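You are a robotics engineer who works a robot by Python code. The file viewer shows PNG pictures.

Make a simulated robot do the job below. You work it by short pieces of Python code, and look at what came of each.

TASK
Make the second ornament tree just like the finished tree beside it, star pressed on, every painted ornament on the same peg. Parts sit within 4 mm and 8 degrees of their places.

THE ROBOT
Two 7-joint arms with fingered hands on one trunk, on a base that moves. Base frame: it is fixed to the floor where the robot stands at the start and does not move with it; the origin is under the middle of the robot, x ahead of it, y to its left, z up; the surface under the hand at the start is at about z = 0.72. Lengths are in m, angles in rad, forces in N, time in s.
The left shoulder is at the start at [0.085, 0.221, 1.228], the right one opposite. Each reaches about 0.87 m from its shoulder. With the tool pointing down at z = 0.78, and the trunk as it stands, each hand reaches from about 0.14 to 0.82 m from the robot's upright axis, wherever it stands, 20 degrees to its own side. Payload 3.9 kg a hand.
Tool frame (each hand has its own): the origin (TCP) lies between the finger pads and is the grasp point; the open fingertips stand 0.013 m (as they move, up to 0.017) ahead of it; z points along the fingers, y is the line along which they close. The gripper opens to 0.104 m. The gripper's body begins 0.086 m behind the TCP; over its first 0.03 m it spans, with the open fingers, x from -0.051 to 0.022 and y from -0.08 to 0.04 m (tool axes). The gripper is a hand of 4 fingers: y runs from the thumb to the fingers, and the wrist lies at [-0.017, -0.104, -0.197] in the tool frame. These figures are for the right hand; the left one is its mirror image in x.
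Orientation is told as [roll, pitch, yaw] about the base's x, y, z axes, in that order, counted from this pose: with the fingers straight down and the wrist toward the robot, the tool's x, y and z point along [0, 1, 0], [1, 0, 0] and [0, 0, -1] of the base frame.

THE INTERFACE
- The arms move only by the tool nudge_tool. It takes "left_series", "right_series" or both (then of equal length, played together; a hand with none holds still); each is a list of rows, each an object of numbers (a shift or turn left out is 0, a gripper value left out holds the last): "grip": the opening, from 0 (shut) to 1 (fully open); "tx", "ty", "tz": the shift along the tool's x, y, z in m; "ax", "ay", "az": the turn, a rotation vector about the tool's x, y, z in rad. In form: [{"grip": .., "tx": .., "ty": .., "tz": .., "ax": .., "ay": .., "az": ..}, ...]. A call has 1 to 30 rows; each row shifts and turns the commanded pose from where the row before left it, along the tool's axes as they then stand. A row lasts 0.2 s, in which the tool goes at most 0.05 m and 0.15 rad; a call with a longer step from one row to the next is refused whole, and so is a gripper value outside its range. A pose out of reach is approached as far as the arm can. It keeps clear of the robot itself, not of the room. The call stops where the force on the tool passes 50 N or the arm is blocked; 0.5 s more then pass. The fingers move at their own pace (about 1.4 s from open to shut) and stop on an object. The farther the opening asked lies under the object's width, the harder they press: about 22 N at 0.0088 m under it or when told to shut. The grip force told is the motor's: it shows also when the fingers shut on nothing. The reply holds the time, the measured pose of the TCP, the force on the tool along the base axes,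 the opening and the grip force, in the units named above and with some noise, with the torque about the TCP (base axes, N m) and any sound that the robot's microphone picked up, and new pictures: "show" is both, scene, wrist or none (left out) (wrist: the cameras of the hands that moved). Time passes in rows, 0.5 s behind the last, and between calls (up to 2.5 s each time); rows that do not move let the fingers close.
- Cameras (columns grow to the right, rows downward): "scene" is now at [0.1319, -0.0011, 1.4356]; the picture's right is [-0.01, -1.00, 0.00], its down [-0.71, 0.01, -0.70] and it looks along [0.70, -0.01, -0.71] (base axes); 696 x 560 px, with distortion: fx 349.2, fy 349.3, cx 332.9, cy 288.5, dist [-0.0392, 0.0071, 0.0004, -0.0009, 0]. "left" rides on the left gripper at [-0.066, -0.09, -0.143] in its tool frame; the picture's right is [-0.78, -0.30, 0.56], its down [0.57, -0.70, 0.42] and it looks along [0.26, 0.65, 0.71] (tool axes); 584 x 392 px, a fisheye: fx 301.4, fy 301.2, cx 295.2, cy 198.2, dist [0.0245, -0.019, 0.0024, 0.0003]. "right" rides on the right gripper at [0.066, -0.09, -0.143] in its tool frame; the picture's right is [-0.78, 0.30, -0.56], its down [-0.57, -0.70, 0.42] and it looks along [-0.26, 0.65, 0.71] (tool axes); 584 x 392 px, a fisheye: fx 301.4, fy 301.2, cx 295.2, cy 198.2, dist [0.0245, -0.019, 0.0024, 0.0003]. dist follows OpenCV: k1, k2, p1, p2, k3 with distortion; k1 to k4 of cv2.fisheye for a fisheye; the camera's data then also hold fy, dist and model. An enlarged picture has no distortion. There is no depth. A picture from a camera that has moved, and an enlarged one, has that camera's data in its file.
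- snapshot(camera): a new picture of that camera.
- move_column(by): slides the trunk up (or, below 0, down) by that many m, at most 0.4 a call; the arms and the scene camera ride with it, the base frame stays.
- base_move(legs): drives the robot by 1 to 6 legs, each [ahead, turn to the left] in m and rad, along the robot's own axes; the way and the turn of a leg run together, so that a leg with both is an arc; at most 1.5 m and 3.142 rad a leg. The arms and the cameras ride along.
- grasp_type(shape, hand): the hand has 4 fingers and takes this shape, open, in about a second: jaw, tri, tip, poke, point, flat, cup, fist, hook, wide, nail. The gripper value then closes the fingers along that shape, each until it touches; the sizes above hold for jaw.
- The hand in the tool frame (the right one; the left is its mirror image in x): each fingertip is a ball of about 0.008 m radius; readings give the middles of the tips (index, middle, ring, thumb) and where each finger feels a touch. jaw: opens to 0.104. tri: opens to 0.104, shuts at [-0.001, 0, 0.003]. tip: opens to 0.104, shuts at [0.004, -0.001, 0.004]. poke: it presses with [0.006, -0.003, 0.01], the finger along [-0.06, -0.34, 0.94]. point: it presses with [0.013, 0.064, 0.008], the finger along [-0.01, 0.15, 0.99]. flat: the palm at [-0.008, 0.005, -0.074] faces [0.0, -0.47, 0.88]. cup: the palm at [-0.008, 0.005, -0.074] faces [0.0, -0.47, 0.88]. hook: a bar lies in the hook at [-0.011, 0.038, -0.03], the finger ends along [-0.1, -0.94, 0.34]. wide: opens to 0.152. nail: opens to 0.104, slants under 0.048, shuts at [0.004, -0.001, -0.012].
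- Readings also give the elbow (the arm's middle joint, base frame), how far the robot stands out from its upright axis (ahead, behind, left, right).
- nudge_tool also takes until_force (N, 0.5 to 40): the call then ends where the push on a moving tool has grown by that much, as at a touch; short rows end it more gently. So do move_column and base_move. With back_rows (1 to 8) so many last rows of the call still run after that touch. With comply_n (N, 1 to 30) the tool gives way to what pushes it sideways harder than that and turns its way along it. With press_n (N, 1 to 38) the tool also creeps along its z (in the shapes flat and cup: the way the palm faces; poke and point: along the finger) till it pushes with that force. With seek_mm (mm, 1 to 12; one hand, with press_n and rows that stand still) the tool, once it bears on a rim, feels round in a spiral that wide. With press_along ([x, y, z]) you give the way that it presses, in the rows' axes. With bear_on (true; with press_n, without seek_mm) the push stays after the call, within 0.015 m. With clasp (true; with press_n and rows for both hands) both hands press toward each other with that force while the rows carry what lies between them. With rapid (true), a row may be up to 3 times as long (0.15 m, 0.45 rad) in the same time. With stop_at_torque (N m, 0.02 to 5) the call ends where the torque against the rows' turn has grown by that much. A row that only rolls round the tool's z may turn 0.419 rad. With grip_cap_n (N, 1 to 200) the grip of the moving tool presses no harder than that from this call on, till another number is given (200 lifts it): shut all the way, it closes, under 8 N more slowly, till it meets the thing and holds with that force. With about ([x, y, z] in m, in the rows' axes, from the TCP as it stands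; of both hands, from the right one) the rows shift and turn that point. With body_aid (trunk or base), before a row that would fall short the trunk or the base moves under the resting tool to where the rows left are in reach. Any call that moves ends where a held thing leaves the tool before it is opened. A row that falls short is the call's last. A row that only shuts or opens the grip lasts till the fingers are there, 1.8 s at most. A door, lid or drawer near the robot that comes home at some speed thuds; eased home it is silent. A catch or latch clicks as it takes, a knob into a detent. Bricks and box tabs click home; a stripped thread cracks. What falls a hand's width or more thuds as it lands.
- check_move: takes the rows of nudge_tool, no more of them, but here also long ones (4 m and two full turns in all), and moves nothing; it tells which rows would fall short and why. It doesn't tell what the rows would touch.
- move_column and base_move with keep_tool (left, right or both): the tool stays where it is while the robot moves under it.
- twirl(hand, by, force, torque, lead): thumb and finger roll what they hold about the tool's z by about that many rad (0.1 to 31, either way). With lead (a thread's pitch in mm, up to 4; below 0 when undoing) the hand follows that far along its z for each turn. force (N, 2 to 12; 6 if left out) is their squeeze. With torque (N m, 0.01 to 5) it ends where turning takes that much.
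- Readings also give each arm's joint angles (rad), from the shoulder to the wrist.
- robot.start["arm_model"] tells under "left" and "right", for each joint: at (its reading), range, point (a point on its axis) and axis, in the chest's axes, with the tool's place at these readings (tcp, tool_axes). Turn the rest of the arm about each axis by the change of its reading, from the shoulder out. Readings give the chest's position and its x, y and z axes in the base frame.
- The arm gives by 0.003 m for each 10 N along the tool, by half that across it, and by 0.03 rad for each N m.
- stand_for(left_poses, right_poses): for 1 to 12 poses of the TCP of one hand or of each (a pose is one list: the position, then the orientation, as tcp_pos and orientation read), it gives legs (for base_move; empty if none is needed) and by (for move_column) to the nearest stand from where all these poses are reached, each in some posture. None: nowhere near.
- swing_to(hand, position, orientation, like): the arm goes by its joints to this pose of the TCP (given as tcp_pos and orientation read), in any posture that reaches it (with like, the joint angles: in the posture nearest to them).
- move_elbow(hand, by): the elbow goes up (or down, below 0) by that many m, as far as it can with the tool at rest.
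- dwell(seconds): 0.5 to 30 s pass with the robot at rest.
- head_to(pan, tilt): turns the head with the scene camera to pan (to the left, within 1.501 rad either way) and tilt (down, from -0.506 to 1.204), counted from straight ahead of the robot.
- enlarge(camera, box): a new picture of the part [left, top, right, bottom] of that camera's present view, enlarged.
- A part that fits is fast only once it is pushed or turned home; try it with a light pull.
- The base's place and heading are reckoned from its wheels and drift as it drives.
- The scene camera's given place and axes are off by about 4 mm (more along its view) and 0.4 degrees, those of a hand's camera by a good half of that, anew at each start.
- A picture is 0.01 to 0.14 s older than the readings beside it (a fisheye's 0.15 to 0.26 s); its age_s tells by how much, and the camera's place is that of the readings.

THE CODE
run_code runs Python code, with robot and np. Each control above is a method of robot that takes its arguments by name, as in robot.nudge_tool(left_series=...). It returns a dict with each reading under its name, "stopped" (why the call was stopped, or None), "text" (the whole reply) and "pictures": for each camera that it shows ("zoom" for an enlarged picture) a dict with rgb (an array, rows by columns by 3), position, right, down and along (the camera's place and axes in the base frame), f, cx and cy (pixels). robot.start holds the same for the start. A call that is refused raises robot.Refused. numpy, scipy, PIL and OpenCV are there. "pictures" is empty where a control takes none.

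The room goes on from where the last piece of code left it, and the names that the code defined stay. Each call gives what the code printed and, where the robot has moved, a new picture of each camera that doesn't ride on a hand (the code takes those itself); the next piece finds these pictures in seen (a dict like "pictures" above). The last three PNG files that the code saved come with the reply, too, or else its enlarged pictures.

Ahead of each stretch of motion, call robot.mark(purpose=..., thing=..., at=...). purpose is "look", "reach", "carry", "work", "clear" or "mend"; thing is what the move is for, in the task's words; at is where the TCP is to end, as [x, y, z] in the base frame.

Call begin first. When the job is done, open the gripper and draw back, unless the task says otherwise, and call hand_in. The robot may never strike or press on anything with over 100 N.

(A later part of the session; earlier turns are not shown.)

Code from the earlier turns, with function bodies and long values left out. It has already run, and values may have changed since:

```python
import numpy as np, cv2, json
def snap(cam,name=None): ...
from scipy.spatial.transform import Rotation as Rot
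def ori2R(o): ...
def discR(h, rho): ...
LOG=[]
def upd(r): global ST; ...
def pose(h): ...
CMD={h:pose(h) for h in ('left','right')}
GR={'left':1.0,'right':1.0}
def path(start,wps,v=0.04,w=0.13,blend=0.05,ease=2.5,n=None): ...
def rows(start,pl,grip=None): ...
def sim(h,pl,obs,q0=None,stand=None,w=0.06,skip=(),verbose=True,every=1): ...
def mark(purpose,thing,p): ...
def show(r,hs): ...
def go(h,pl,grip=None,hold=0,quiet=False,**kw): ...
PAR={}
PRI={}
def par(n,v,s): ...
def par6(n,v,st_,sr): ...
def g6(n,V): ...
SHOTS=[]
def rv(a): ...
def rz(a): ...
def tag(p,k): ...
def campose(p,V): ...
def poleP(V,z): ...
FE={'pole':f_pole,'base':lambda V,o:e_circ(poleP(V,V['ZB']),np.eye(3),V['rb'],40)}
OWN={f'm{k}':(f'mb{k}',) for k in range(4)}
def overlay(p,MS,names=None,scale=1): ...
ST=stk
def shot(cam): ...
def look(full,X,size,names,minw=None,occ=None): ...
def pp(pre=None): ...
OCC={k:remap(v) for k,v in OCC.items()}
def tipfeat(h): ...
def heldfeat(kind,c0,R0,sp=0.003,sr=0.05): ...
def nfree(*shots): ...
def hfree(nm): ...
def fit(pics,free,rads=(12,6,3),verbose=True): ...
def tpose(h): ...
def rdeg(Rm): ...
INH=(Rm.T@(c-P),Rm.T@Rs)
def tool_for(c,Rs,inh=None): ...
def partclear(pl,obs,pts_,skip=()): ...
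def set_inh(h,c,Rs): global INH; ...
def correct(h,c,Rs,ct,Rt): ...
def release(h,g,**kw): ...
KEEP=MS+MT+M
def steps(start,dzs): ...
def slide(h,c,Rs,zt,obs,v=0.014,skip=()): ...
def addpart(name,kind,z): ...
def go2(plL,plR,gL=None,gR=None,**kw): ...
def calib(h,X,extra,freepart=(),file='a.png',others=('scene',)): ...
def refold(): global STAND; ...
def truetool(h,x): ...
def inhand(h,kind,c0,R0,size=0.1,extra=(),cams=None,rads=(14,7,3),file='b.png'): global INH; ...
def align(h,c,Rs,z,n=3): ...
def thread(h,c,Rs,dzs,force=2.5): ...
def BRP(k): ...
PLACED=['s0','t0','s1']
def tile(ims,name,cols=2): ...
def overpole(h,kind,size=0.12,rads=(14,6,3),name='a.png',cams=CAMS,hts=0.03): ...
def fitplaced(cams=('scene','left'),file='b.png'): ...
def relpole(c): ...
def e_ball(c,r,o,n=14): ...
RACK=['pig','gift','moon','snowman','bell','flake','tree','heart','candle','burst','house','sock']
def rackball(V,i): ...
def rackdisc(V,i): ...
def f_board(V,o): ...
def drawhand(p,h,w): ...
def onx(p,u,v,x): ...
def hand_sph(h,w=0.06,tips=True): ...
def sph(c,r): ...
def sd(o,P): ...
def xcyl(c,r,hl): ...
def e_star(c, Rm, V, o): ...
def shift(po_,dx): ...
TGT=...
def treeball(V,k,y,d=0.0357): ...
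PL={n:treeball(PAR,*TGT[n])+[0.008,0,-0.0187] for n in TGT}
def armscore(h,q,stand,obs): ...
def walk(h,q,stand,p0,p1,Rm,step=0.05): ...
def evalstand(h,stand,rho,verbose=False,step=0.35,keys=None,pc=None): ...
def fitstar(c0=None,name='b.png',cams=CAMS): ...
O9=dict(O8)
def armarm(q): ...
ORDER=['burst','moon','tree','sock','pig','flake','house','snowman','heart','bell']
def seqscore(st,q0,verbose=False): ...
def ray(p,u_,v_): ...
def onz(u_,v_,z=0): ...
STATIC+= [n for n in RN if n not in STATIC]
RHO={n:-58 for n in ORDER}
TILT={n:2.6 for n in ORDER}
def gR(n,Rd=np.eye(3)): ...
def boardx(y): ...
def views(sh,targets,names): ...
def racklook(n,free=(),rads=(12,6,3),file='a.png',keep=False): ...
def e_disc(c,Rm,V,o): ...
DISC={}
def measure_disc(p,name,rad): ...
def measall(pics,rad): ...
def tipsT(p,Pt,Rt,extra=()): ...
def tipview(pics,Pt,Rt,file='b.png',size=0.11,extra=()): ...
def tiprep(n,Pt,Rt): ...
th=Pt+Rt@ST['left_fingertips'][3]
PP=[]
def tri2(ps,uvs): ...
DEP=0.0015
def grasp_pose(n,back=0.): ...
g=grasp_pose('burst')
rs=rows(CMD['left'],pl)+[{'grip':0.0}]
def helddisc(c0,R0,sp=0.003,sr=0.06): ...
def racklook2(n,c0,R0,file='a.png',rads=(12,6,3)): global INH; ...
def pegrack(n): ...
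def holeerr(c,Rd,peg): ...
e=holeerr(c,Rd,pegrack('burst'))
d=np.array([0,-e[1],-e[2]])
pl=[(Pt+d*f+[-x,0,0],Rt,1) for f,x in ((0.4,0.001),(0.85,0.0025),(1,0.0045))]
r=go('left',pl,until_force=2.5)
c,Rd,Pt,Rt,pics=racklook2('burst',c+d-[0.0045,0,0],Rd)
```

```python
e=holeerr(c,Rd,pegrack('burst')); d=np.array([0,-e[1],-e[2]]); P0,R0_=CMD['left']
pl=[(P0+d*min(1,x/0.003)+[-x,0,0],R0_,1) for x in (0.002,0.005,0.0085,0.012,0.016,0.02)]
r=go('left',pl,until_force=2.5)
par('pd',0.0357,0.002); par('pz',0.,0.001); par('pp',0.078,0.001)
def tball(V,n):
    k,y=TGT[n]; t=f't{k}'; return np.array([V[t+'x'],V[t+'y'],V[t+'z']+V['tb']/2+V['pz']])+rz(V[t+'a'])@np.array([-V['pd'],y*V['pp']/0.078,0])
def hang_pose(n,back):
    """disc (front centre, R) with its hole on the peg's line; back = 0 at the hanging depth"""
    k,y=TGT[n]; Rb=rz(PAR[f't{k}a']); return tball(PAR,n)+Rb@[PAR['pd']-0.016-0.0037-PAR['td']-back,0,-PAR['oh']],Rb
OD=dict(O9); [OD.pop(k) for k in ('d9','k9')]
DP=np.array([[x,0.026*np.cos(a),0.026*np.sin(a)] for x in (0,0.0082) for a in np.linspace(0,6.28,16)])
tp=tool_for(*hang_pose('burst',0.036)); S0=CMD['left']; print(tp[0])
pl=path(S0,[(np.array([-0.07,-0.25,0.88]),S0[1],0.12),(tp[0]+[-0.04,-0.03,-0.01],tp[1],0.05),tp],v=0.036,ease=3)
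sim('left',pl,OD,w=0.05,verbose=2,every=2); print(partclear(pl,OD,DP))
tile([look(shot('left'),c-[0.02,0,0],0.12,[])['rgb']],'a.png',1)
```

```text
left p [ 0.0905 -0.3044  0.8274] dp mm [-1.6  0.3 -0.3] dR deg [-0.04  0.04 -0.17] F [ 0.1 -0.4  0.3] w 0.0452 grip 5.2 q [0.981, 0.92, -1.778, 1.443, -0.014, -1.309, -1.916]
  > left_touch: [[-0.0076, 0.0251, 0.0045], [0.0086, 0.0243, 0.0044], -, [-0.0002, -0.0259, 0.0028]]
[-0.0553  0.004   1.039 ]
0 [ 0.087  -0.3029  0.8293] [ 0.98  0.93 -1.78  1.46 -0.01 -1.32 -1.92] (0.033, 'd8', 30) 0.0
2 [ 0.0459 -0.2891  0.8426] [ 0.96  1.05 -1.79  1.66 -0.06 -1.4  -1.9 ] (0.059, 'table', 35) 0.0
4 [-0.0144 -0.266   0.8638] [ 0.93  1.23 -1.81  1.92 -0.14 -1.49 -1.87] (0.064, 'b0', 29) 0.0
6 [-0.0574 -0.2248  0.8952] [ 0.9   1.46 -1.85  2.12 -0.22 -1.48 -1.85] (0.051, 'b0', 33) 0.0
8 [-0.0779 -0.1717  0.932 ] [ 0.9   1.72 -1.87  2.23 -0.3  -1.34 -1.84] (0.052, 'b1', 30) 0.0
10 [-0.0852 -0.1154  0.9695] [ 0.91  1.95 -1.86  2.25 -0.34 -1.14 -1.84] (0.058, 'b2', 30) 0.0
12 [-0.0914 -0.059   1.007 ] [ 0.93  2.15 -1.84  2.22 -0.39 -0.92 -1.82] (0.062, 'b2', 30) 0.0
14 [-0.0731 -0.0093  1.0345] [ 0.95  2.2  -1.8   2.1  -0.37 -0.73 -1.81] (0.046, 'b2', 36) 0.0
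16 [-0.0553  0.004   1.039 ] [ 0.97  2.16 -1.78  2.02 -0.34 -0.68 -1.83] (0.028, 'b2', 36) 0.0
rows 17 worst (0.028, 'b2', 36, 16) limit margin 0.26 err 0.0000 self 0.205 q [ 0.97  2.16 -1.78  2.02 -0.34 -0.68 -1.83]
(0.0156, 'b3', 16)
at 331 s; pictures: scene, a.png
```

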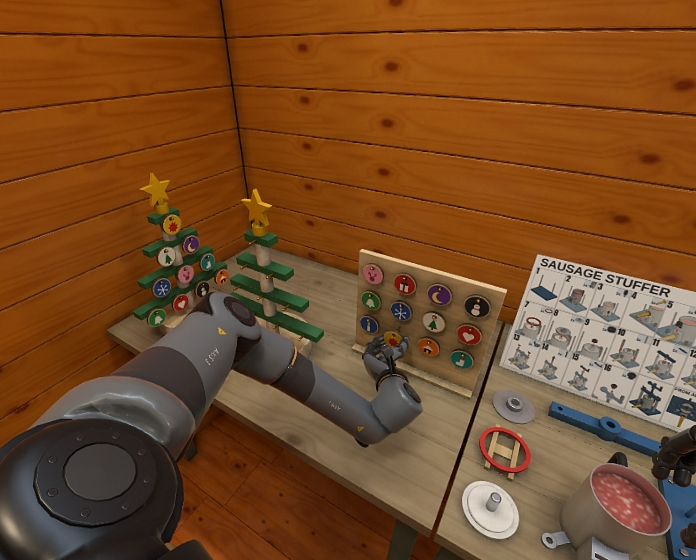

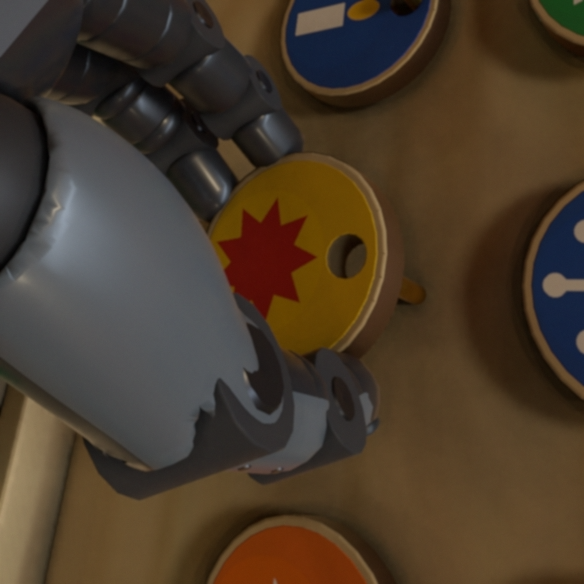

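```python
r=go('left',pl)
for n in TGT: FE['p_'+n]=(lambda n:(lambda V,o:e_ball(tball(V,n),V['rball'],o)))(n); OWN['p_'+n]=(f't{TGT[n][0]}',)
BALLS=['p_'+n for n in TGT]
def treelook(n,free=(),rads=(12,6,3),file='a.png',c0=None,R0=None,keep=False):
    P,Rm=tpose('left')
    if c0 is None: c0,R0=P+Rm@INH[0],Rm@INH[1]
    nm,po=helddisc(c0,R0); sh=[shot(c_) for c_ in ('left','scene')]; X=np.array(c0); b=tball(PAR,n)
    pics=views(sh,[((X+b)/2,0.11,'ls'),((X+b)/2,0.22,'ls'),(poleP(PAR,0.93),0.48,'s'),((-0.02,0.3,0.92),0.42,'s'),((0.115,-0.34,0.88),0.42,'s')],STATIC+[nm])
    for p in pics: p['occ'][nm]=xcyl(X+[0.0041,0,0],0.0265,0.0041)
    k=TGT[n][0]; own=[f't{k}{a}' for a in 'xyza']
    M,sg=fit(pics,nfree(*sh)+hfree(nm)+own,rads[:-1],verbose=False)
    for p in pics:
        if abs(p['f'])>600: p['names']=p['names']+BALLS
    M,sg=fit(pics,nfree(*sh)+hfree(nm)+own+list(free),(rads[-1]+1,rads[-1])); c,Rd=po(PAR); Pt,Rt=truetool('left',sh[0])
    if keep: KEEP.extend([m for m in M if m['name']!=nm])
    ct,Rb=hang_pose(n,0); e=Rb.T@(c+Rd[:,2]*PAR['oh']+Rd[:,0]*0.004-tball(PAR,n))
    print('hole - ball mm',np.round(e*1000,1),'depth to go %.1f'%((Rb.T@(ct-c))[0]*1000),'rot',rdeg(Rd@Rb.T),'sig',[round(float(sg[k_])*1000,1) for k_ in hfree(nm)])
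    print('  nudges',[np.round(g6(f"n{x['shot']}_",PAR)*1000,1).tolist() for x in sh],'tips behind face',[round(float((Rd.T@(Pt+Rt@ft-c))[0])*1000,1) for ft in np.array(ST['left_fingertips'])[[0,1,3]]])
    if file: tile([(255*(overlay(p,M)/255.)**0.75).astype(np.uint8) for cam in ('left','scene') for p in [p for p in pics if SHOTS[p['shot']]['cam']==cam][:1]],file,2)
    return c,Rd,pics,M,sg
print({k:PRI[k] for k in ('t3x','t3y','t3z','t3a','t0x','t0a')})
for n_ in PLACED:
    for a in 'xyz': PRI[n_+a]=(PAR[n_+a],0.0006)
    PRI[n_+'a']=(PAR[n_+'a'],0.006)
c,Rd,pics,M,sg=treelook('burst',['pd','pz','pp'])
print([(k,round(PAR[k]*1000,2),round(sg[k]*1000,2)) for k in ('pd','pz','pp')]); pp(['t3'])
tile([(255*(overlay(p,M)/255.)**0.75).astype(np.uint8) for cam in ('left','scene') for p in [p for p in pics if SHOTS[p['shot']]['cam']==cam][1:2]],'b.png',2)
```

```text
left p [-0.0555  0.006   1.0383] dp mm [-0.2  2.  -0.7] dR deg [-0.06  0.44 -0.37] F [0.4 0.3 1.1] w 0.0452 grip 6.1 q [0.916, 2.175, -1.74, 2.021, -0.344, -0.665, -1.819]
  > left_touch: [[-0.0084, 0.0253, 0.0036], [0.0088, 0.0245, 0.0037], -, [0.0003, -0.0256, 0.0029]]
{'t3x': (0.00809140801657756, 0.002), 't3y': (0.0030884724002948607, 0.002), 't3z': (1.048, 0.003), 't3a': (-0.006981317007977318, 0.06), 't0x': (0.0074682991810858254, 0.002), 't0a': (-0.013841621338563277, 0.06)}
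fit med 0.37 n 2967
hole - ball mm [-23.8   3.2  -0.6] depth to go 35.2 rot [-0.26  0.33 -0.65] sig [0.2, 0.2, 0.2, 7.6, 4.6, 5.1]
  nudges [[0.7, -2.2, -0.1, 1.7, -0.7, -1.0], [0.8, -0.3, -1.2, -1.0, -0.6, 0.3]] tips behind face [2.7, 2.0, 2.3]
[('pd', np.float64(35.19), np.float64(0.12)), ('pz', np.float64(0.02), np.float64(0.1)), ('pp', np.float64(78.01), np.float64(0.15))]
t3x=8.2 t3y=2.3 t3z=1047.7 t3a=-0.84d
at 335 s; pictures: scene, a.png, b.png
```

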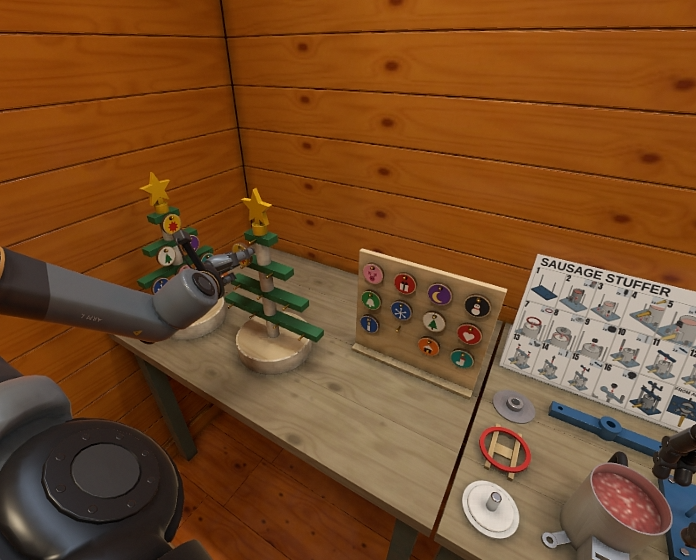

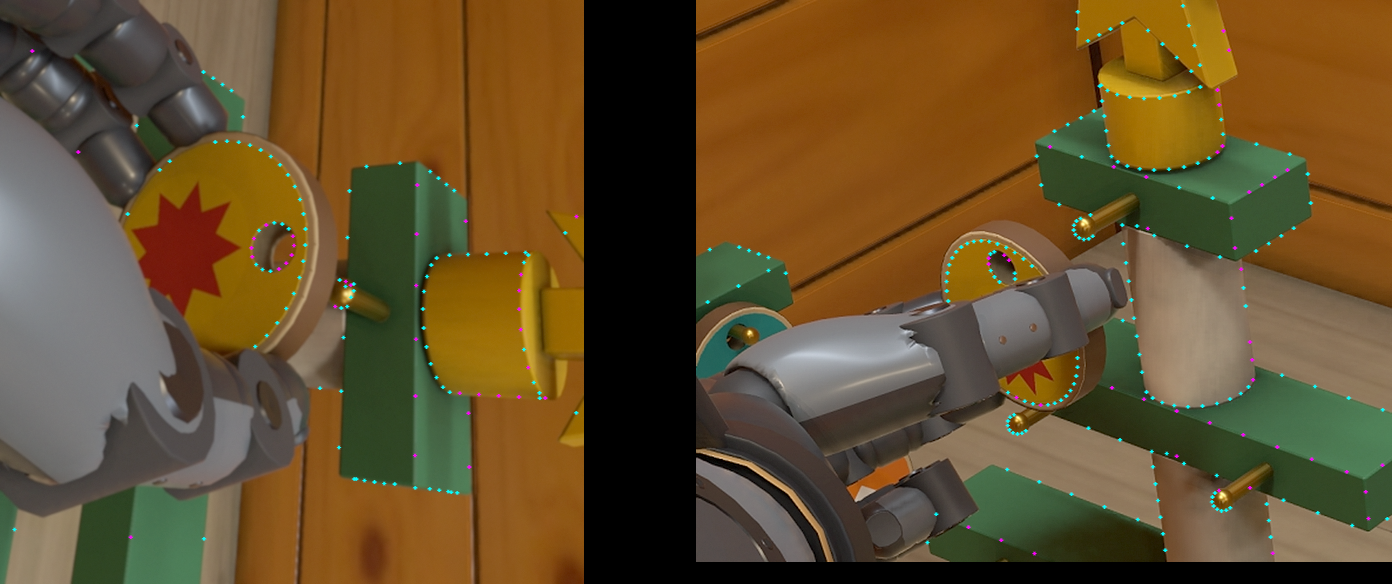

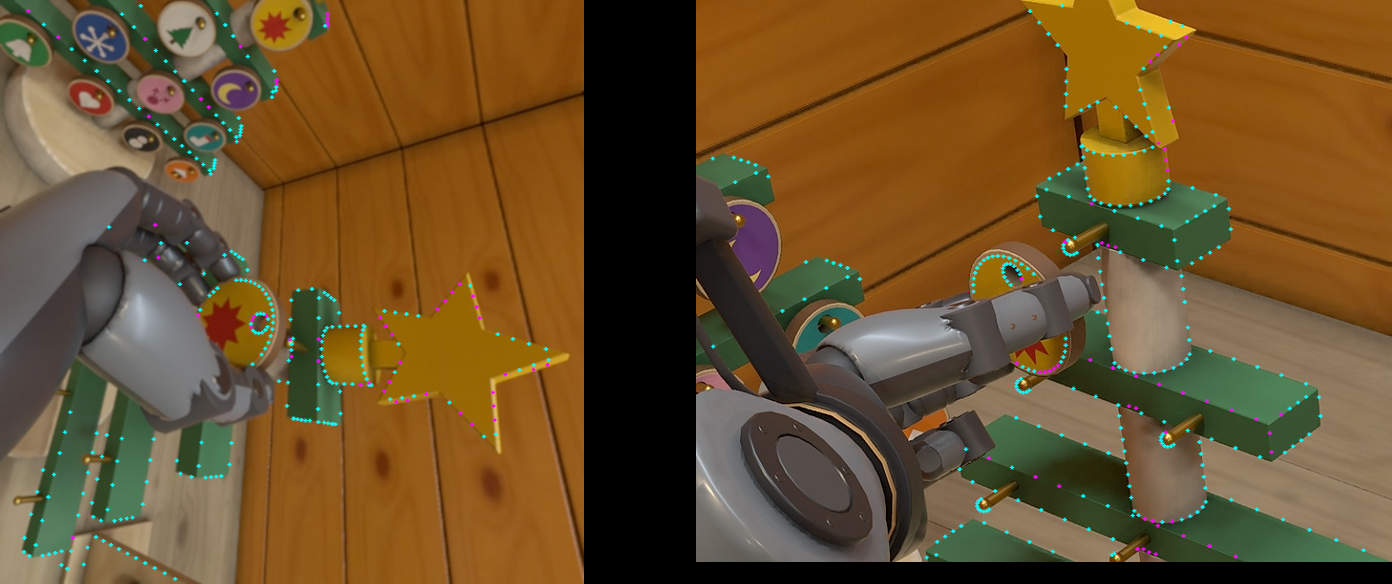

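```python
def inhand_disc(verbose=True):
    P,Rm=tpose('left'); nm,po=helddisc(P+Rm@INH[0],Rm@INH[1]); x=shot('left'); pics=[look(x,P,0.085,[nm],occ={})]
    M,sg=fit(pics,hfree(nm),(14,6,3),verbose=False); c,Rd=po(PAR); I=(Rm.T@(c-P),Rm.T@Rd)
    tb=[round(float((I[1].T@(ft-I[0]))[0])*1000,1) for ft in np.array(ST['left_fingertips'])[[0,1,3]]]
    if verbose: print('  in hand mm',np.round(I[0]*1000,1),'tips behind face',tb,'sig',[round(float(sg[k])*1000,1) for k in hfree(nm)])
    return I,tb
I,tb=inhand_disc()
GAP=0.0045
def hang_pose(n,back):
    k,y=TGT[n]; Rb=rz(PAR[f't{k}a']); return tball(PAR,n)+Rb@[PAR['pd']-0.016-GAP-PAR['td']-back,0,-PAR['oh']],Rb
tg=correct('left',c,Rd,*hang_pose('burst',0.0215))
r=go('left',path(CMD['left'],[tg],n=4))
set_inh('left',*hang_pose('burst',0.0215))
c,Rd,pics,M,sg=treelook('burst',rads=(10,5,3)); I,tb=inhand_disc()
```

```text
in hand mm [ 0.5 -2.   1. ] tips behind face [3.2, 2.4, 2.4] sig [1.2, 0.4, 0.8, 9.7, 9.4, 11.1]
left p [-0.0447  0.0016  1.0402] dp mm [-2.2  1.   0.7] dR deg [ 0.14  0.38 -0.22] F [ 0.3 -0.7 -0.1] w 0.0452 grip 5.3 q [0.916, 2.133, -1.716, 2.007, -0.286, -0.7, -1.862]
  > left_touch: [[-0.0076, 0.0251, 0.0033], [0.0093, 0.0247, 0.0038], -, [0.0009, -0.0259, 0.0029]]
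fit med 0.35 n 2828
hole - ball mm [-11.5  -0.2  -0.4] depth to go 22.0 rot [0.13 0.14 0.19] sig [0.2, 0.2, 0.1, 7.3, 4.8, 5.6]
  nudges [[0.3, 0.2, 0.2, 0.6, 0.5, 0.1], [0.7, -0.4, -1.0, -1.3, -0.6, 0.3]] tips behind face [2.6, 1.9, 2.0]
  in hand mm [-0.1  1.7  1.8] tips behind face [2.6, 2.0, 1.4] sig [1.1, 0.4, 0.7, 10.0, 10.4, 13.5]
at 336 s; pictures: scene, a.png
```

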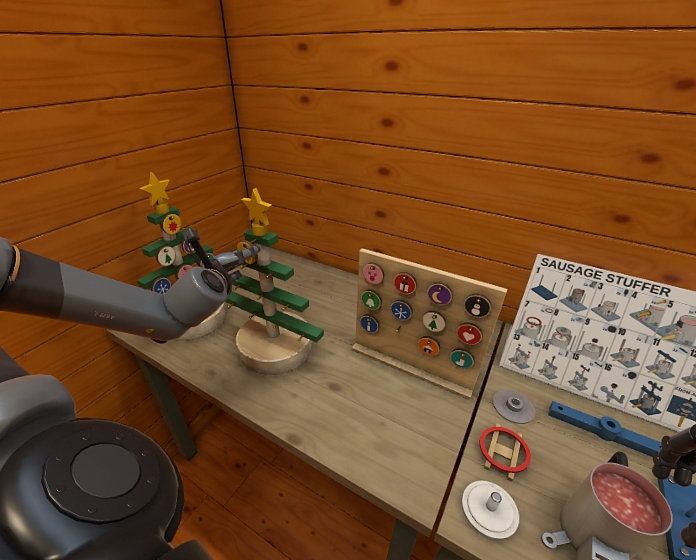

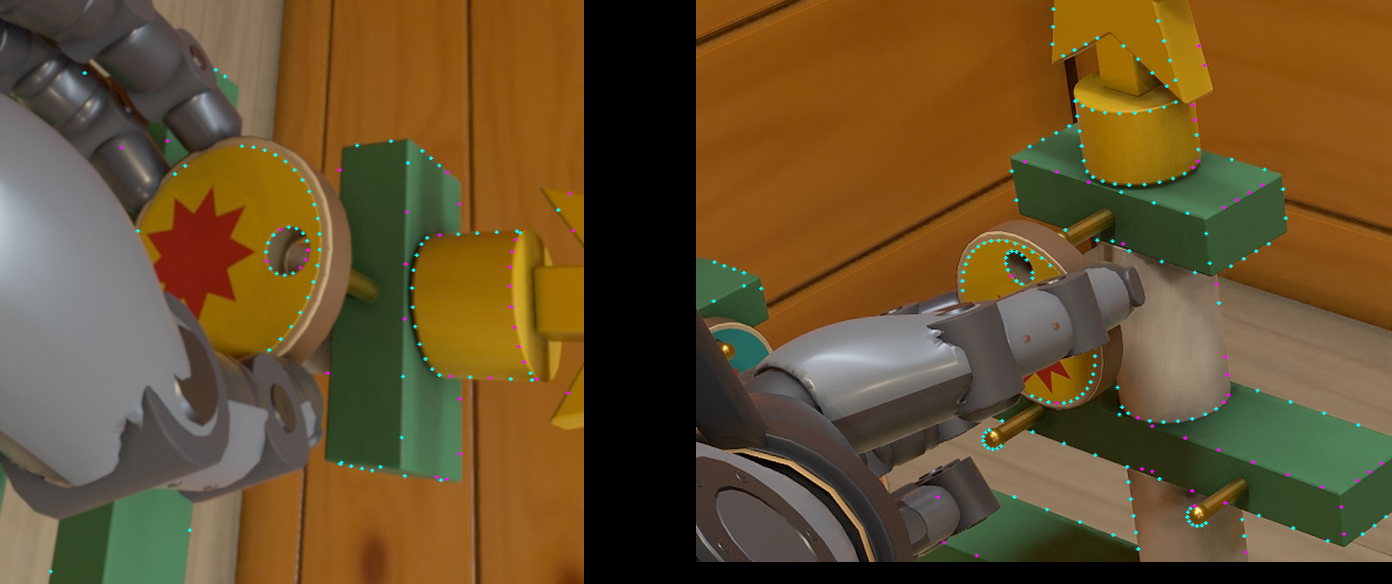

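```python
def slide_on(n,c,Rd,force=2.5,drop=0.0016):
    set_inh('left',c,Rd); ct,Rb=hang_pose(n,0); togo=(Rb.T@(ct-c))[0]
    tg=correct('left',c,Rd,ct,Rb); P0,R0_=CMD['left']; ax=Rb[:,0]; lat=(tg[0]-P0)-ax*((tg[0]-P0)@ax); togo=(tg[0]-P0)@ax
    N=int(np.ceil(togo/0.004)); xs=list(np.linspace(0,togo-0.002,N+1)[1:]); xs=[xs[0]*0.4]+xs
    sl=Rot.from_matrix(tg[1]@R0_.T).as_rotvec(); pl=[]
    for i,x in enumerate(xs):
        f=min(1,(i+1)/2); pl.append((P0+lat*f+ax*x,rv(sl*f)@R0_,1))
    pl+=[(tg[0]-ax*0.0005-[0,0,drop*0.5],tg[1],1),(tg[0]-[0,0,drop],tg[1],1)]
    return go('left',pl,until_force=force)
r=slide_on('burst',c,Rd)
c,Rd,pics,M,sg=treelook('burst',rads=(10,5,3))
```

```text
left p [-0.0217  0.0016  1.0385] dp mm [-1.2  1.2  0.2] dR deg [ 0.21  0.52 -0.03] F [-0.1 -0.  -0.4] w 0.0441 grip 6.4 q [0.92, 2.065, -1.684, 1.95, -0.23, -0.702, -1.908]
  > left_touch: [[-0.0075, 0.0251, 0.0046], [0.009, 0.0242, 0.004], -, [0.001, -0.0249, 0.0032]]
fit med 0.35 n 2713
hole - ball mm [12.2  0.3 -1.1] depth to go -1.4 rot [0.24 1.22 0.16] sig [0.2, 0.2, 0.2, 8.3, 5.3, 5.9]
  nudges [[1.1, -1.7, -1.0, 2.0, 0.8, -0.4], [0.3, -0.2, -1.2, -0.9, -0.2, 0.3]] tips behind face [0.8, 1.1, -0.5]
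at 338 s; pictures: scene, a.png
```

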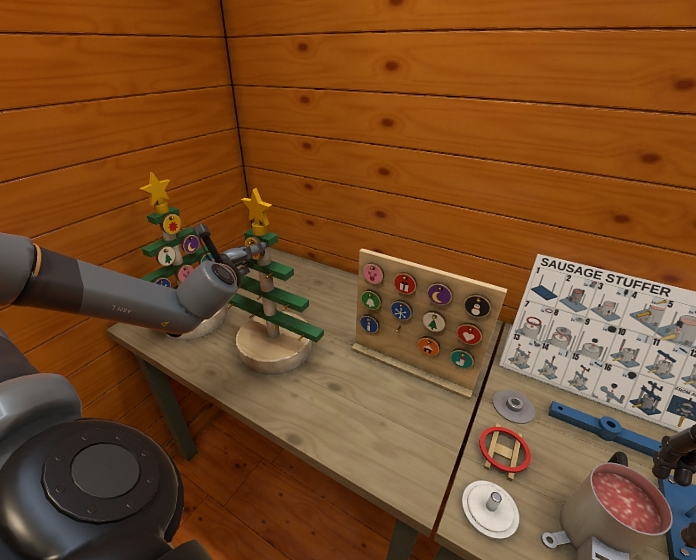

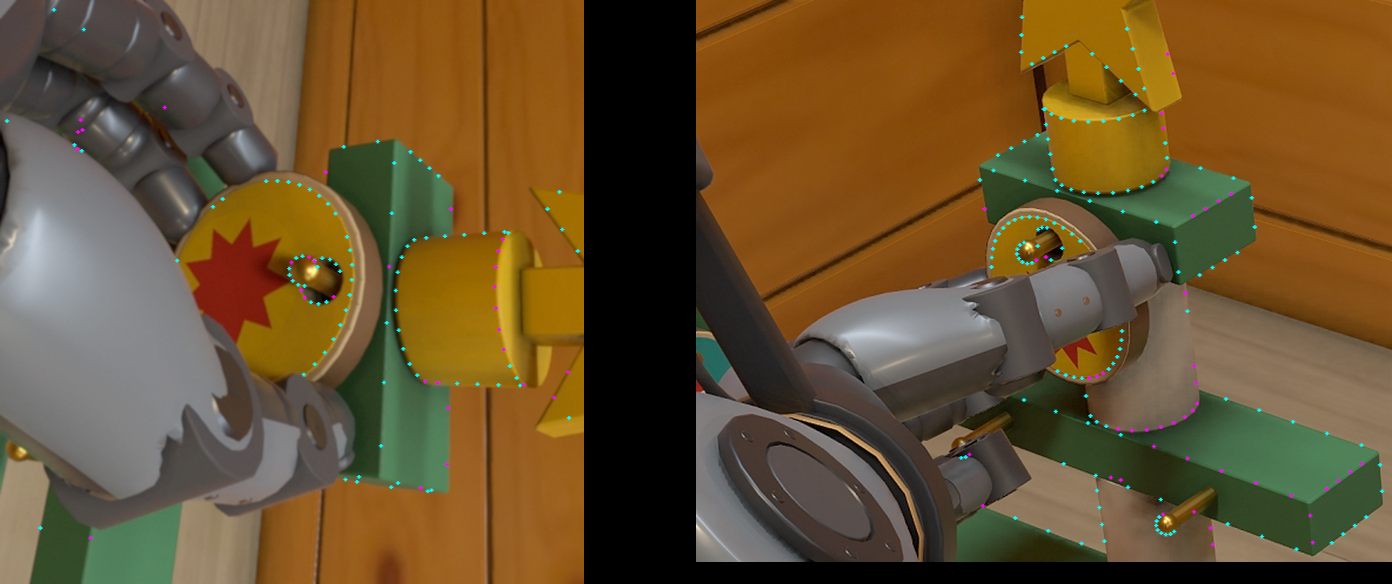

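```python
mark('clear','burst ornament',CMD['left'][0]-[0.04,0,0])
release('left',0.6)
HUNG={}
def hung_check(n,file='a.png'):
    ct,Rb=hang_pose(n,0); ct=ct+[0.001,0,-0.0023]
    c,Rd,pics,M,sg=treelook(n,rads=(10,5,3),c0=ct,R0=Rb,file=file); k=TGT[n][0]
    v=Rb.T@(c-tball(PAR,n)); print('  HUNG',n,'gap to branch %.1f  side %.1f  below peg %.1f'%((PAR['pd']-0.016-v[0]-PAR['td'])*1000,v[1]*1000,-v[2]*1000),'rot',rdeg(Rd@Rb.T))
    nm='o_'+n; par6(nm,np.zeros(6),0.0007,0.015); HUNG[n]=(c,Rd)
    DISC[nm]=(lambda c,Rd,nm:(lambda V:(c+g6(nm,V)[:3],rv(g6(nm,V)[3:])@Rd)))(c,Rd,nm); FE[nm]=(lambda nm:(lambda V,o:e_disc(*DISC[nm](V),V,o)))(nm)
    OCC[nm]=xcyl(c+[0.0041,0,0],0.026,0.0041); OD[nm]=xcyl(c+[0.0041,0,0],0.026,0.0041)
    if nm not in STATIC: STATIC.append(nm)
    if 'p_'+n in BALLS: BALLS.remove('p_'+n)
hung_check('burst')
def to_rack(n,back=0.028):
    S0=CMD['left']; pre=grasp_pose(n,back); zc=(S0[0][2]+pre[0][2])/2
    wps=[(S0[0]+[-0.075,-0.012,0],S0[1],0.055),(np.array([-0.075,min(-0.2,pre[0][1]*0.75),0.25*S0[0][2]+0.75*pre[0][2]]),pre[1],0.12),(pre[0]+[-0.05,0.004,0],pre[1],0.04),pre]
    return path(S0,wps,v=0.036,ease=3.5)
pl=to_rack('moon'); sim('left',pl,OD,w=0.062,verbose=2,every=2)
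def tipclear(pl,obs,skip=()):
    T_=np.array(ST['left_fingertips'])[[0,1,3]]; w=(9,)
    for i,(p,Rm,*_) in enumerate(pl):
        for k,o in obs.items():
            if k not in skip: w=min(w,(round(float(sd(o,p+T_@Rm.T).min()-0.009),4),k,i))
    return w
print([tipclear([x],OD) for x in pl])
```

```text
left p [-0.022   0.002   1.0386] dp mm [-1.5  1.6  0.3] dR deg [ 0.27  0.52 -0.03] F [ 0.4 -0.4  0.5] w 0.0651 grip 0.1 q [0.92, 2.066, -1.684, 1.95, -0.23, -0.702, -1.909]
  > left_mean force: [0.04, -0.1, -0.01]
  > right_mean force: [-0.02, 0.02, 0.04]
fit med 0.35 n 2713
hole - ball mm [13.2  0.2 -2.8] depth to go -2.6 rot [0.71 0.41 2.24] sig [0.2, 0.1, 0.1, 7.9, 4.7, 5.7]
  nudges [[0.7, -0.9, 0.3, 1.3, 0.9, -0.4], [0.3, -0.2, -1.1, -1.1, -0.2, 0.3]] tips behind face [2.3, 1.5, -0.8]
  HUNG burst gap to branch 1.9  side 0.3  below peg 19.3 rot [0.71 0.41 2.3 ]
0 [-0.0252 -0.0004  1.0383] [ 0.92  2.08 -1.69  1.96 -0.25 -0.71 -1.88] (-0.003, 'b2', 36) 0.0
2 [-0.0631 -0.0067  1.0383] [ 0.89  2.18 -1.73  2.07 -0.34 -0.73 -1.81] (0.035, 'b2', 36) 0.0
4 [-0.0917 -0.0607  1.03  ] [ 0.87  2.21 -1.75  2.27 -0.33 -0.89 -1.85] (0.063, 'b2', 33) 0.0
6 [-0.0869 -0.1267  1.0187] [ 0.88  2.08 -1.72  2.38 -0.24 -1.12 -1.94] (0.059, 'b2', 30) 0.0
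8 [-0.0814 -0.1928  1.0075] [ 0.91  1.88 -1.69  2.44 -0.16 -1.36 -2.01] (0.086, 'b1', 36) 0.0
10 [-0.0673 -0.2575  0.9965] [ 0.95  1.62 -1.66  2.41 -0.07 -1.58 -2.05] (0.119, 'b1', 33) 0.0
12 [-0.036  -0.3157  0.9865] [ 1.01  1.36 -1.63  2.28  0.02 -1.7  -2.09] (0.145, 'k5', 36) 0.0
14 [ 0.0143 -0.3595  0.9791] [ 1.08  1.16 -1.6   2.07  0.1  -1.7  -2.13] (0.096, 'k1', 30) 0.0
16 [ 0.0669 -0.3803  0.9759] [ 1.13  1.03 -1.58  1.85  0.15 -1.62 -2.17] (0.045, 'k6', 36) 0.0
18 [ 0.0861 -0.3818  0.9759] [ 1.14  0.99 -1.58  1.78  0.16 -1.58 -2.19] (0.027, 'k6', 36) 0.0
rows 19 worst (-0.003, 'b2', 36, 0) limit margin 0.08 err 0.0000 self 0.185 q [ 1.14  0.99 -1.58  1.78  0.16 -1.58 -2.19]
[(-0.0071, 'b3', 0), (-0.0029, 'b3', 0), (0.0203, 'b3', 0), (0.0443, 'b2', 0), (0.0476, 'b2', 0), (0.0447, 'b2', 0), (0.046, 'b2', 0), (0.0601, 'b2', 0), (0.0837, 'b1', 0), (0.1011, 'b1', 0), (0.1216, 'b1', 0), (0.1436, 'b1', 0), (0.1296, 'k1', 0), (0.1031, 'k2', 0), (0.0775, 'k2', 0), (0.0534, 'k2', 0), (0.0362, 'k2', 0), (0.0236, 'd2', 0), (0.0191, 'd2', 0)]
at 339 s; pictures: scene, a.png
```

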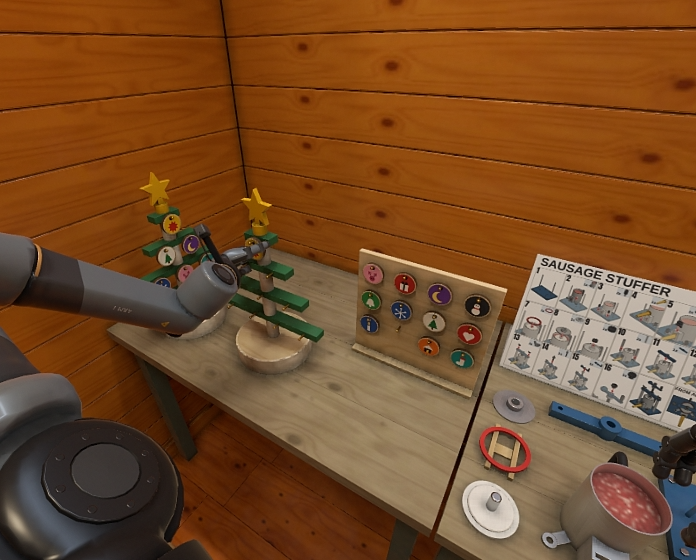

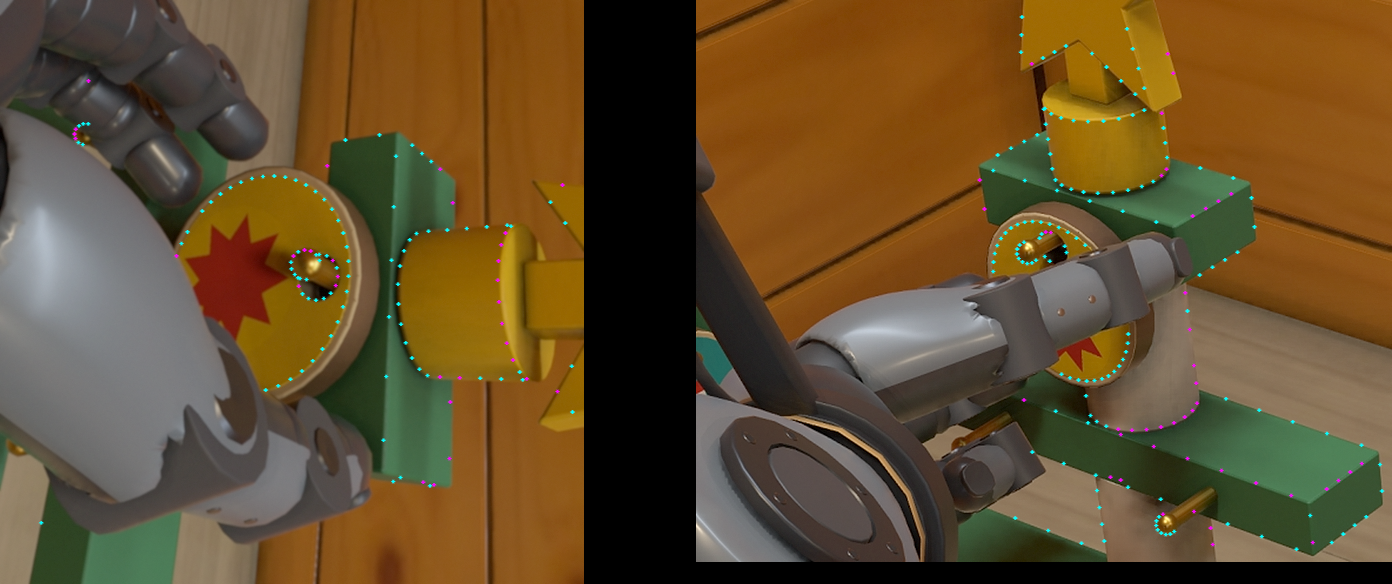

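```python
def to_rack(n,back=0.028):
    S0=CMD['left']; pre=grasp_pose(n,back)
    wps=[(S0[0]+[-0.06,-0.006,0],S0[1],0.042),(np.array([-0.062,min(-0.2,pre[0][1]*0.7),0.25*S0[0][2]+0.75*pre[0][2]]),pre[1],0.12),(pre[0]+[-0.045,0.004,0],pre[1],0.04),pre]
    return path(S0,wps,v=0.036,ease=3.5)
pl=to_rack('moon'); sim('left',pl[2:],OD,w=0.062); print(min(tipclear([x],OD) for x in pl[3:-2]))
print(robot.check_move(left_series=rows(CMD['left'],pl))['text'].split('\n')[0])
mark('reach','moon ornament',grasp_pose('moon')[0])
r=go('left',pl,hold=1)
def dfree(n): return [f'd{RACK.index(n)}{k}' for k in 'xyzarp']
Pt,Rt,pics,M,sg=racklook('moon',dfree('moon'),rads=(12,6,3)); tiprep('moon',Pt,Rt)
```

```text
rows 16 worst (0.027, 'k6', 36, 15) limit margin 0.12 err 0.0000 self 0.203 q [ 1.14  0.99 -1.58  1.78  0.16 -1.58 -2.19]
(0.029, 'b2', 0)
every row is in reach
left p [ 0.0833 -0.3823  0.9756] dp mm [-2.7 -0.5 -0.3] dR deg [ 0.2   0.46 -0.11] F [ 0.3 -0.5 -0.3] w 0.0653 grip 0.1 q [1.18, 1.004, -1.623, 1.792, 0.192, -1.576, -2.173]
fit med 0.33 n 1956
   [('left', [0.4, -1.3, -0.7, 1.7, 0.3, 0.5]), ('scene', [-0.0, -0.3, -0.6, -1.1, 0.2, 0.1]), ('right', [0.8, -0.3, -0.2, 0.6, 1.4, 0.9])]
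true - cmd [-3.5  0.8  0.6] [ 0.29  0.46 -0.05] true - read [-0.8  1.3  0.9]
   index behind face -28.9  radial gap 7.1  to board 40.3
   middle behind face -29.7  radial gap 7.3  to board 41.1
   thumb behind face -30.5  radial gap 8.0  to board 41.8
at 343 s; pictures: scene, a.png
```

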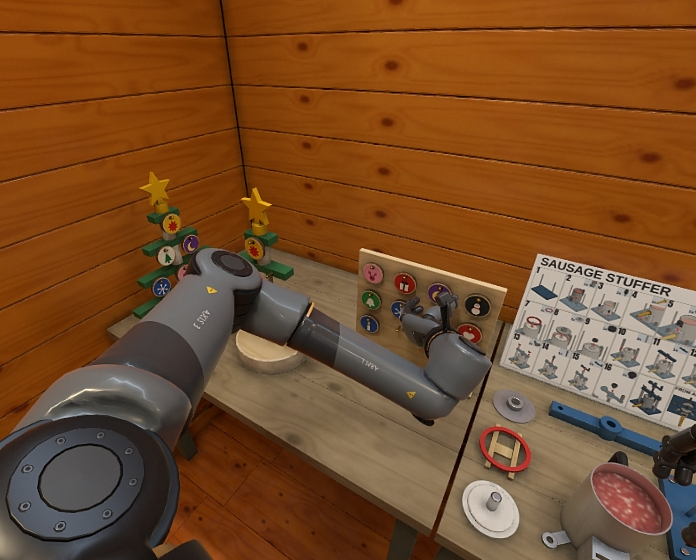

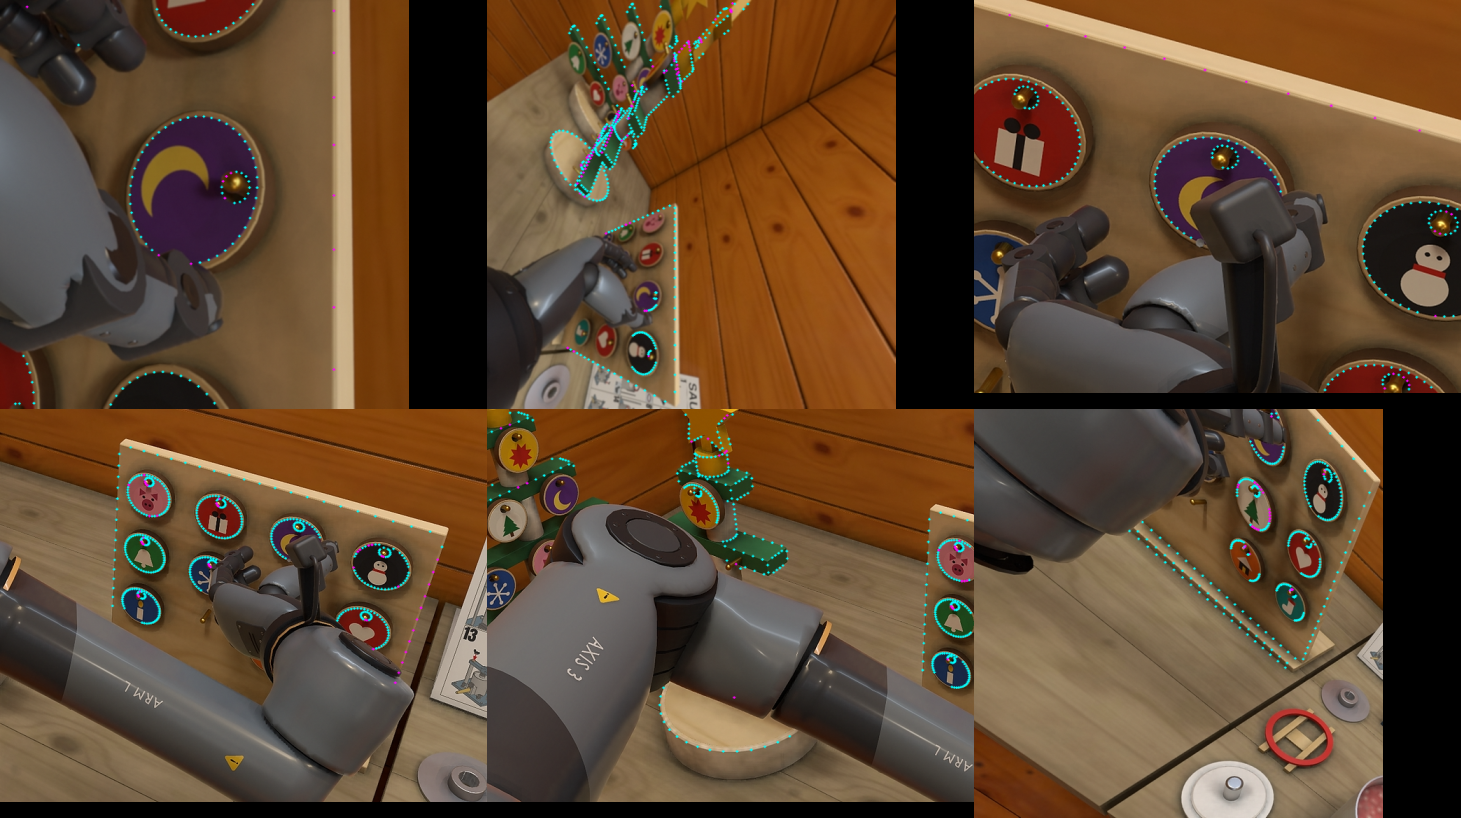

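```python
r_=robot.snapshot(camera='left'); print(r_.keys())
for k in range(4):
    p=robot.snapshot(camera='left')['pictures']['left']; print(p['position'],p['along'],p['right'])
P=np.array(ST['left_tcp_pos']); Rm=ori2R(ST['left_orientation']); print(Rm.T@(np.array(p['position'])-P)*1000, Rm.T@np.stack([p['right'],p['down'],p['along']],1))
seen_=set(); D_=[]
for M_ in KEEP:
    p_=M_['p']; s_=SHOTS[p_['shot']]
    if s_['cam']=='left' and p_['shot'] not in seen_:
        seen_.add(p_['shot']); L_=[l for l in LOG if l.get('clock')==s_['clock']]
        if L_: l=L_[-1]; D_.append(ori2R(l['left_orientation']).T@(np.array(p_['position'])-l['left_tcp_pos'])*1000)
print(np.round(D_,1)); print(np.round(g6('mleft',PAR)*1000,2))
```

```text
dict_keys(['stopped', 'text', 'taken', 'pictures'])
[ 0.4642 -0.2088  1.0852] [ 0.7749  0.2042 -0.5982] [ 0.6129 -0.0121  0.79  ]
[ 0.4642 -0.2088  1.0852] [ 0.7749  0.2042 -0.5982] [ 0.6129 -0.0121  0.79  ]
[ 0.4642 -0.2088  1.0852] [ 0.7749  0.2042 -0.5982] [ 0.6129 -0.0121  0.79  ]
[ 0.4642 -0.2088  1.0852] [ 0.7749  0.2042 -0.5982] [ 0.6129 -0.0121  0.79  ]
[ -65.3498  -90.0415 -143.8462] [[-0.7773  0.5712  0.2637]
 [-0.2965 -0.7022  0.6474]
 [ 0.5549  0.4251  0.7151]]
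[[-294.5  -25.6 -474.5]
 [ -66.3  -91.6 -143.2]
 [ -66.8  -90.1 -144.6]
 [ -67.   -92.1 -143.7]
 [ -67.7  -91.7 -143.6]
 [ -66.1  -90.9 -142.5]
 [ -67.3  -90.  -142.6]
 [ -67.3  -92.7 -142.1]
 [ -66.1  -91.  -143.2]]
[-3.06 -1.57 -0.83  0.35  0.68  2.28]
at 343 s; pictures: none, as the robot has not moved
```

```python
MP=[d/1000 for d in D_[1:]]; MR=[]; MCLK=[None]
_shot=shot
def shot(cam):
    p=_shot(cam)
    if cam=='left' and MCLK[0]!=ST['clock']:
        MCLK[0]=ST['clock']; P,Rm=pose('left'); MP.append(Rm.T@(p['p0']-P)); MR.append(Rm.T@p['R0'])
    return p
def truetool(h,x):
    assert x['cam']=='left'
    o,Rc=campose(x,PAR); m=g6('mleft',PAR); Rn=Rot.from_matrix(np.array(MR)).mean().as_matrix(); pn=np.mean(MP,0)
    Rmt=Rn@rv(m[3:]); pmt=pn+Rn@m[:3]; Rt=Rc@Rmt.T; return o-Rt@pmt,Rt
def inhand_disc(verbose=True):
    P,Rm=tpose('left'); nm,po=helddisc(P+Rm@[0,0.0005,0.001],Rm@INH[1]); x=shot('left'); pics=[look(x,P,0.085,[nm],occ={})]
    M,sg=fit(pics,hfree(nm),(14,6,3),verbose=False); c,Rd=po(PAR); P,Rm=truetool('left',x); I=(Rm.T@(c-P),Rm.T@Rd)
    tb=[round(float((I[1].T@(ft-I[0]))[0])*1000,1) for ft in np.array(ST['left_fingertips'])[[0,1,3]]]
    if verbose: print('  in hand mm',np.round(I[0]*1000,1),'tips behind face',tb)
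    return I,tb
Pt,Rt,pics,M,sg=racklook('moon',dfree('moon'),rads=(8,4,3),file=None)
def approach(n,Pt,Rt,hold=1):
    CMD['left']=(Pt,Rt); g=grasp_pose(n)
    pl=path(CMD['left'],[(g[0]-[0.016,0,0],g[1],0.008),g],v=0.008,ease=2)
    return go('left',pl,until_force=2.5,hold=hold)
r=approach('moon',Pt,Rt)
Pt,Rt,pics,M,sg=racklook('moon',dfree('moon'),rads=(8,4,3),file=None); tiprep('moon',Pt,Rt); tipview(pics,Pt,Rt)
```

```text
fit med 0.32 n 1952
   [('left', [0.4, -1.3, -0.7, 1.8, 0.3, 0.6]), ('scene', [-0.1, -0.3, -0.6, -1.1, 0.2, 0.1]), ('right', [0.8, -0.3, -0.2, 0.6, 1.3, 0.9])]
true - cmd [-4.2  1.1 -1.1] [ 0.29  0.47 -0.05] true - read [-1.4  1.5 -0.7]
STOPPED: stopped in row 8 (left hand): the force on the tool changed by as much as was asked; the commanded pose now lies on the row's line, as far along as the tool got
left p [ 0.1138 -0.3826  0.9766] dp mm [0. 0. 0.] dR deg [0. 0. 0.] F [-0.2  0.5  0.3] w 0.0653 grip 0.1 q [1.197, 0.955, -1.614, 1.672, 0.209, -1.504, -2.196]
  > left_touch: [[-0.0148, 0.0419, 0.0126], -, -, -]
fit med 0.34 n 1717
   [('left', [1.6, -0.2, 1.0, 0.2, 1.3, -0.6]), ('scene', [0.2, -0.2, -0.7, -1.2, 0.0, -0.1]), ('right', [0.9, -0.2, -0.1, 0.4, 1.3, 1.2])]
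true - cmd [ 0.5  1.1 -0.1] [0.04 0.01 0.03] true - read [ 0.5  1.1 -0.1]
   index behind face 3.0  radial gap 6.6  to board 8.5
   middle behind face 2.2  radial gap 7.0  to board 9.2
   thumb behind face 1.0  radial gap 8.4  to board 10.2
at 346 s; pictures: scene, b.png
```

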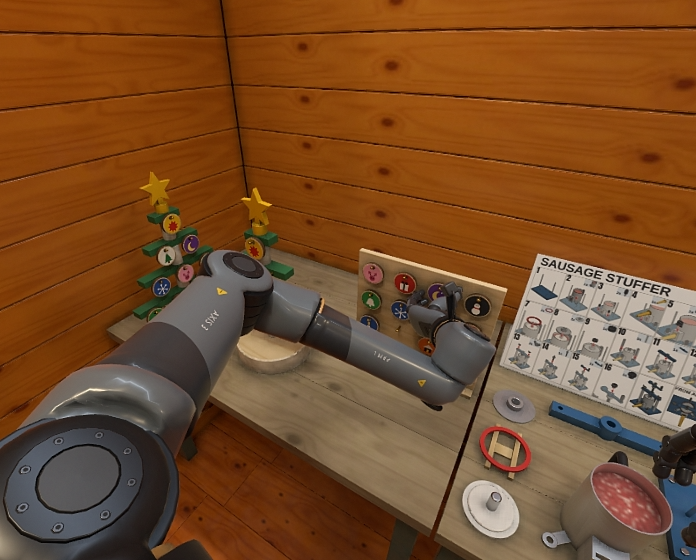

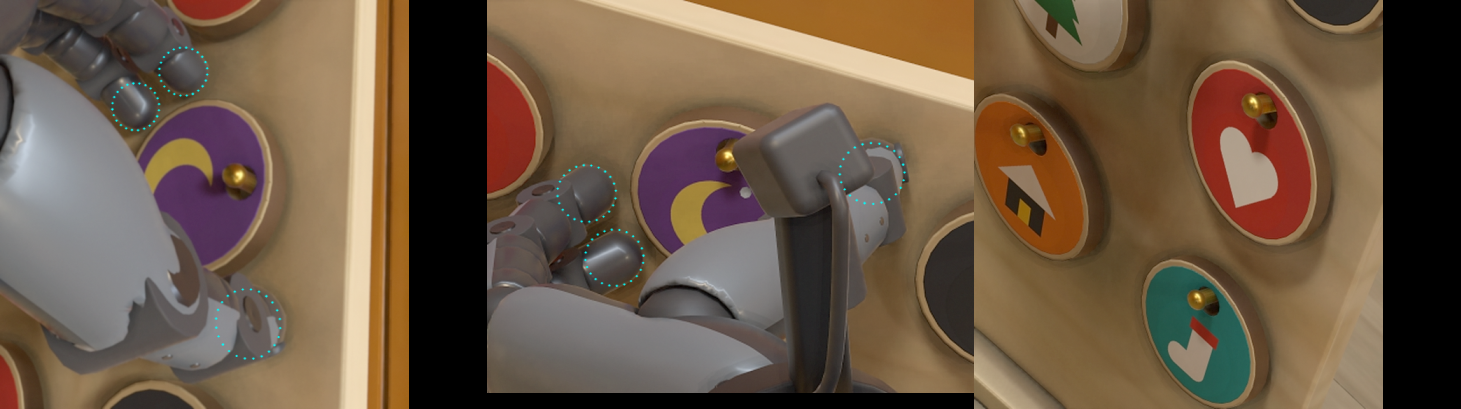

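```python
for n in ORDER:
    if TILT[n]<3: TILT[n]=0.6
def gR(n,Rd=np.eye(3)): return Rd@discR('left',RHO[n])@Rot.from_euler('y',np.radians(TILT[n])).as_matrix()@Rot.from_euler('x',np.radians(-0.4)).as_matrix()
def close_on(n,Pt,Rt,cap=6):
    CMD['left']=(Pt,Rt); g=grasp_pose(n); d=g[0]-Pt; print('shift',np.round(d*1000,1))
    pl=path(CMD['left'],[g],n=1 if np.linalg.norm(d)<0.0015 else 2)
    rs=rows(CMD['left'],pl,0.56)+[{'grip':0.0}]
    r=upd(robot.nudge_tool(left_series=rs,grip_cap_n=cap)); CMD['left']=g; GR['left']=0; show(r,['left'])
    i=RACK.index(n); STATIC.remove(f'd{i}'); OD.pop(f'd{i}'); 
    return racklook2(n,*rackdisc(PAR,i))
c,Rd,Pt,Rt,pics=close_on('moon',Pt,Rt); I,tb=inhand_disc(); print('hole err',holeerr(c,Rd,pegrack('moon'))*1000)
```

```text
shift [-0.2 -0.2 -0.4]
left p [ 0.1124 -0.3825  0.9777] dp mm [-1.7 -0.7  1.6] dR deg [0.08 0.1  0.1 ] F [ 0.8  0.3 -0.5] w 0.0462 grip 5.6 q [1.192, 0.93, -1.62, 1.648, 0.194, -1.536, -2.169]
  > left_touch: [[-0.0071, 0.0246, 0.0031], [0.0095, 0.0228, 0.0041], -, [0.0, -0.027, 0.003]]
fit med 0.33 n 1719
disc moved mm [-0.4 -1.6  0.7] rot [-0.12 -2.13  1.46] sig [0.5, 0.2, 0.3, 8.2, 7.5, 10.4]
true - cmd [-0.9 -0.  -0.2] [ 0.12  0.1  -0.03]
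  tips behind face [0.7, 1.1, 1.2]
  in hand mm [-0.5 -2.2  0.8] tips behind face [1.6, 2.0, 2.9]
hole err [ 2.944  -1.4291 -1.4883]
at 347 s; pictures: scene, a.png
```

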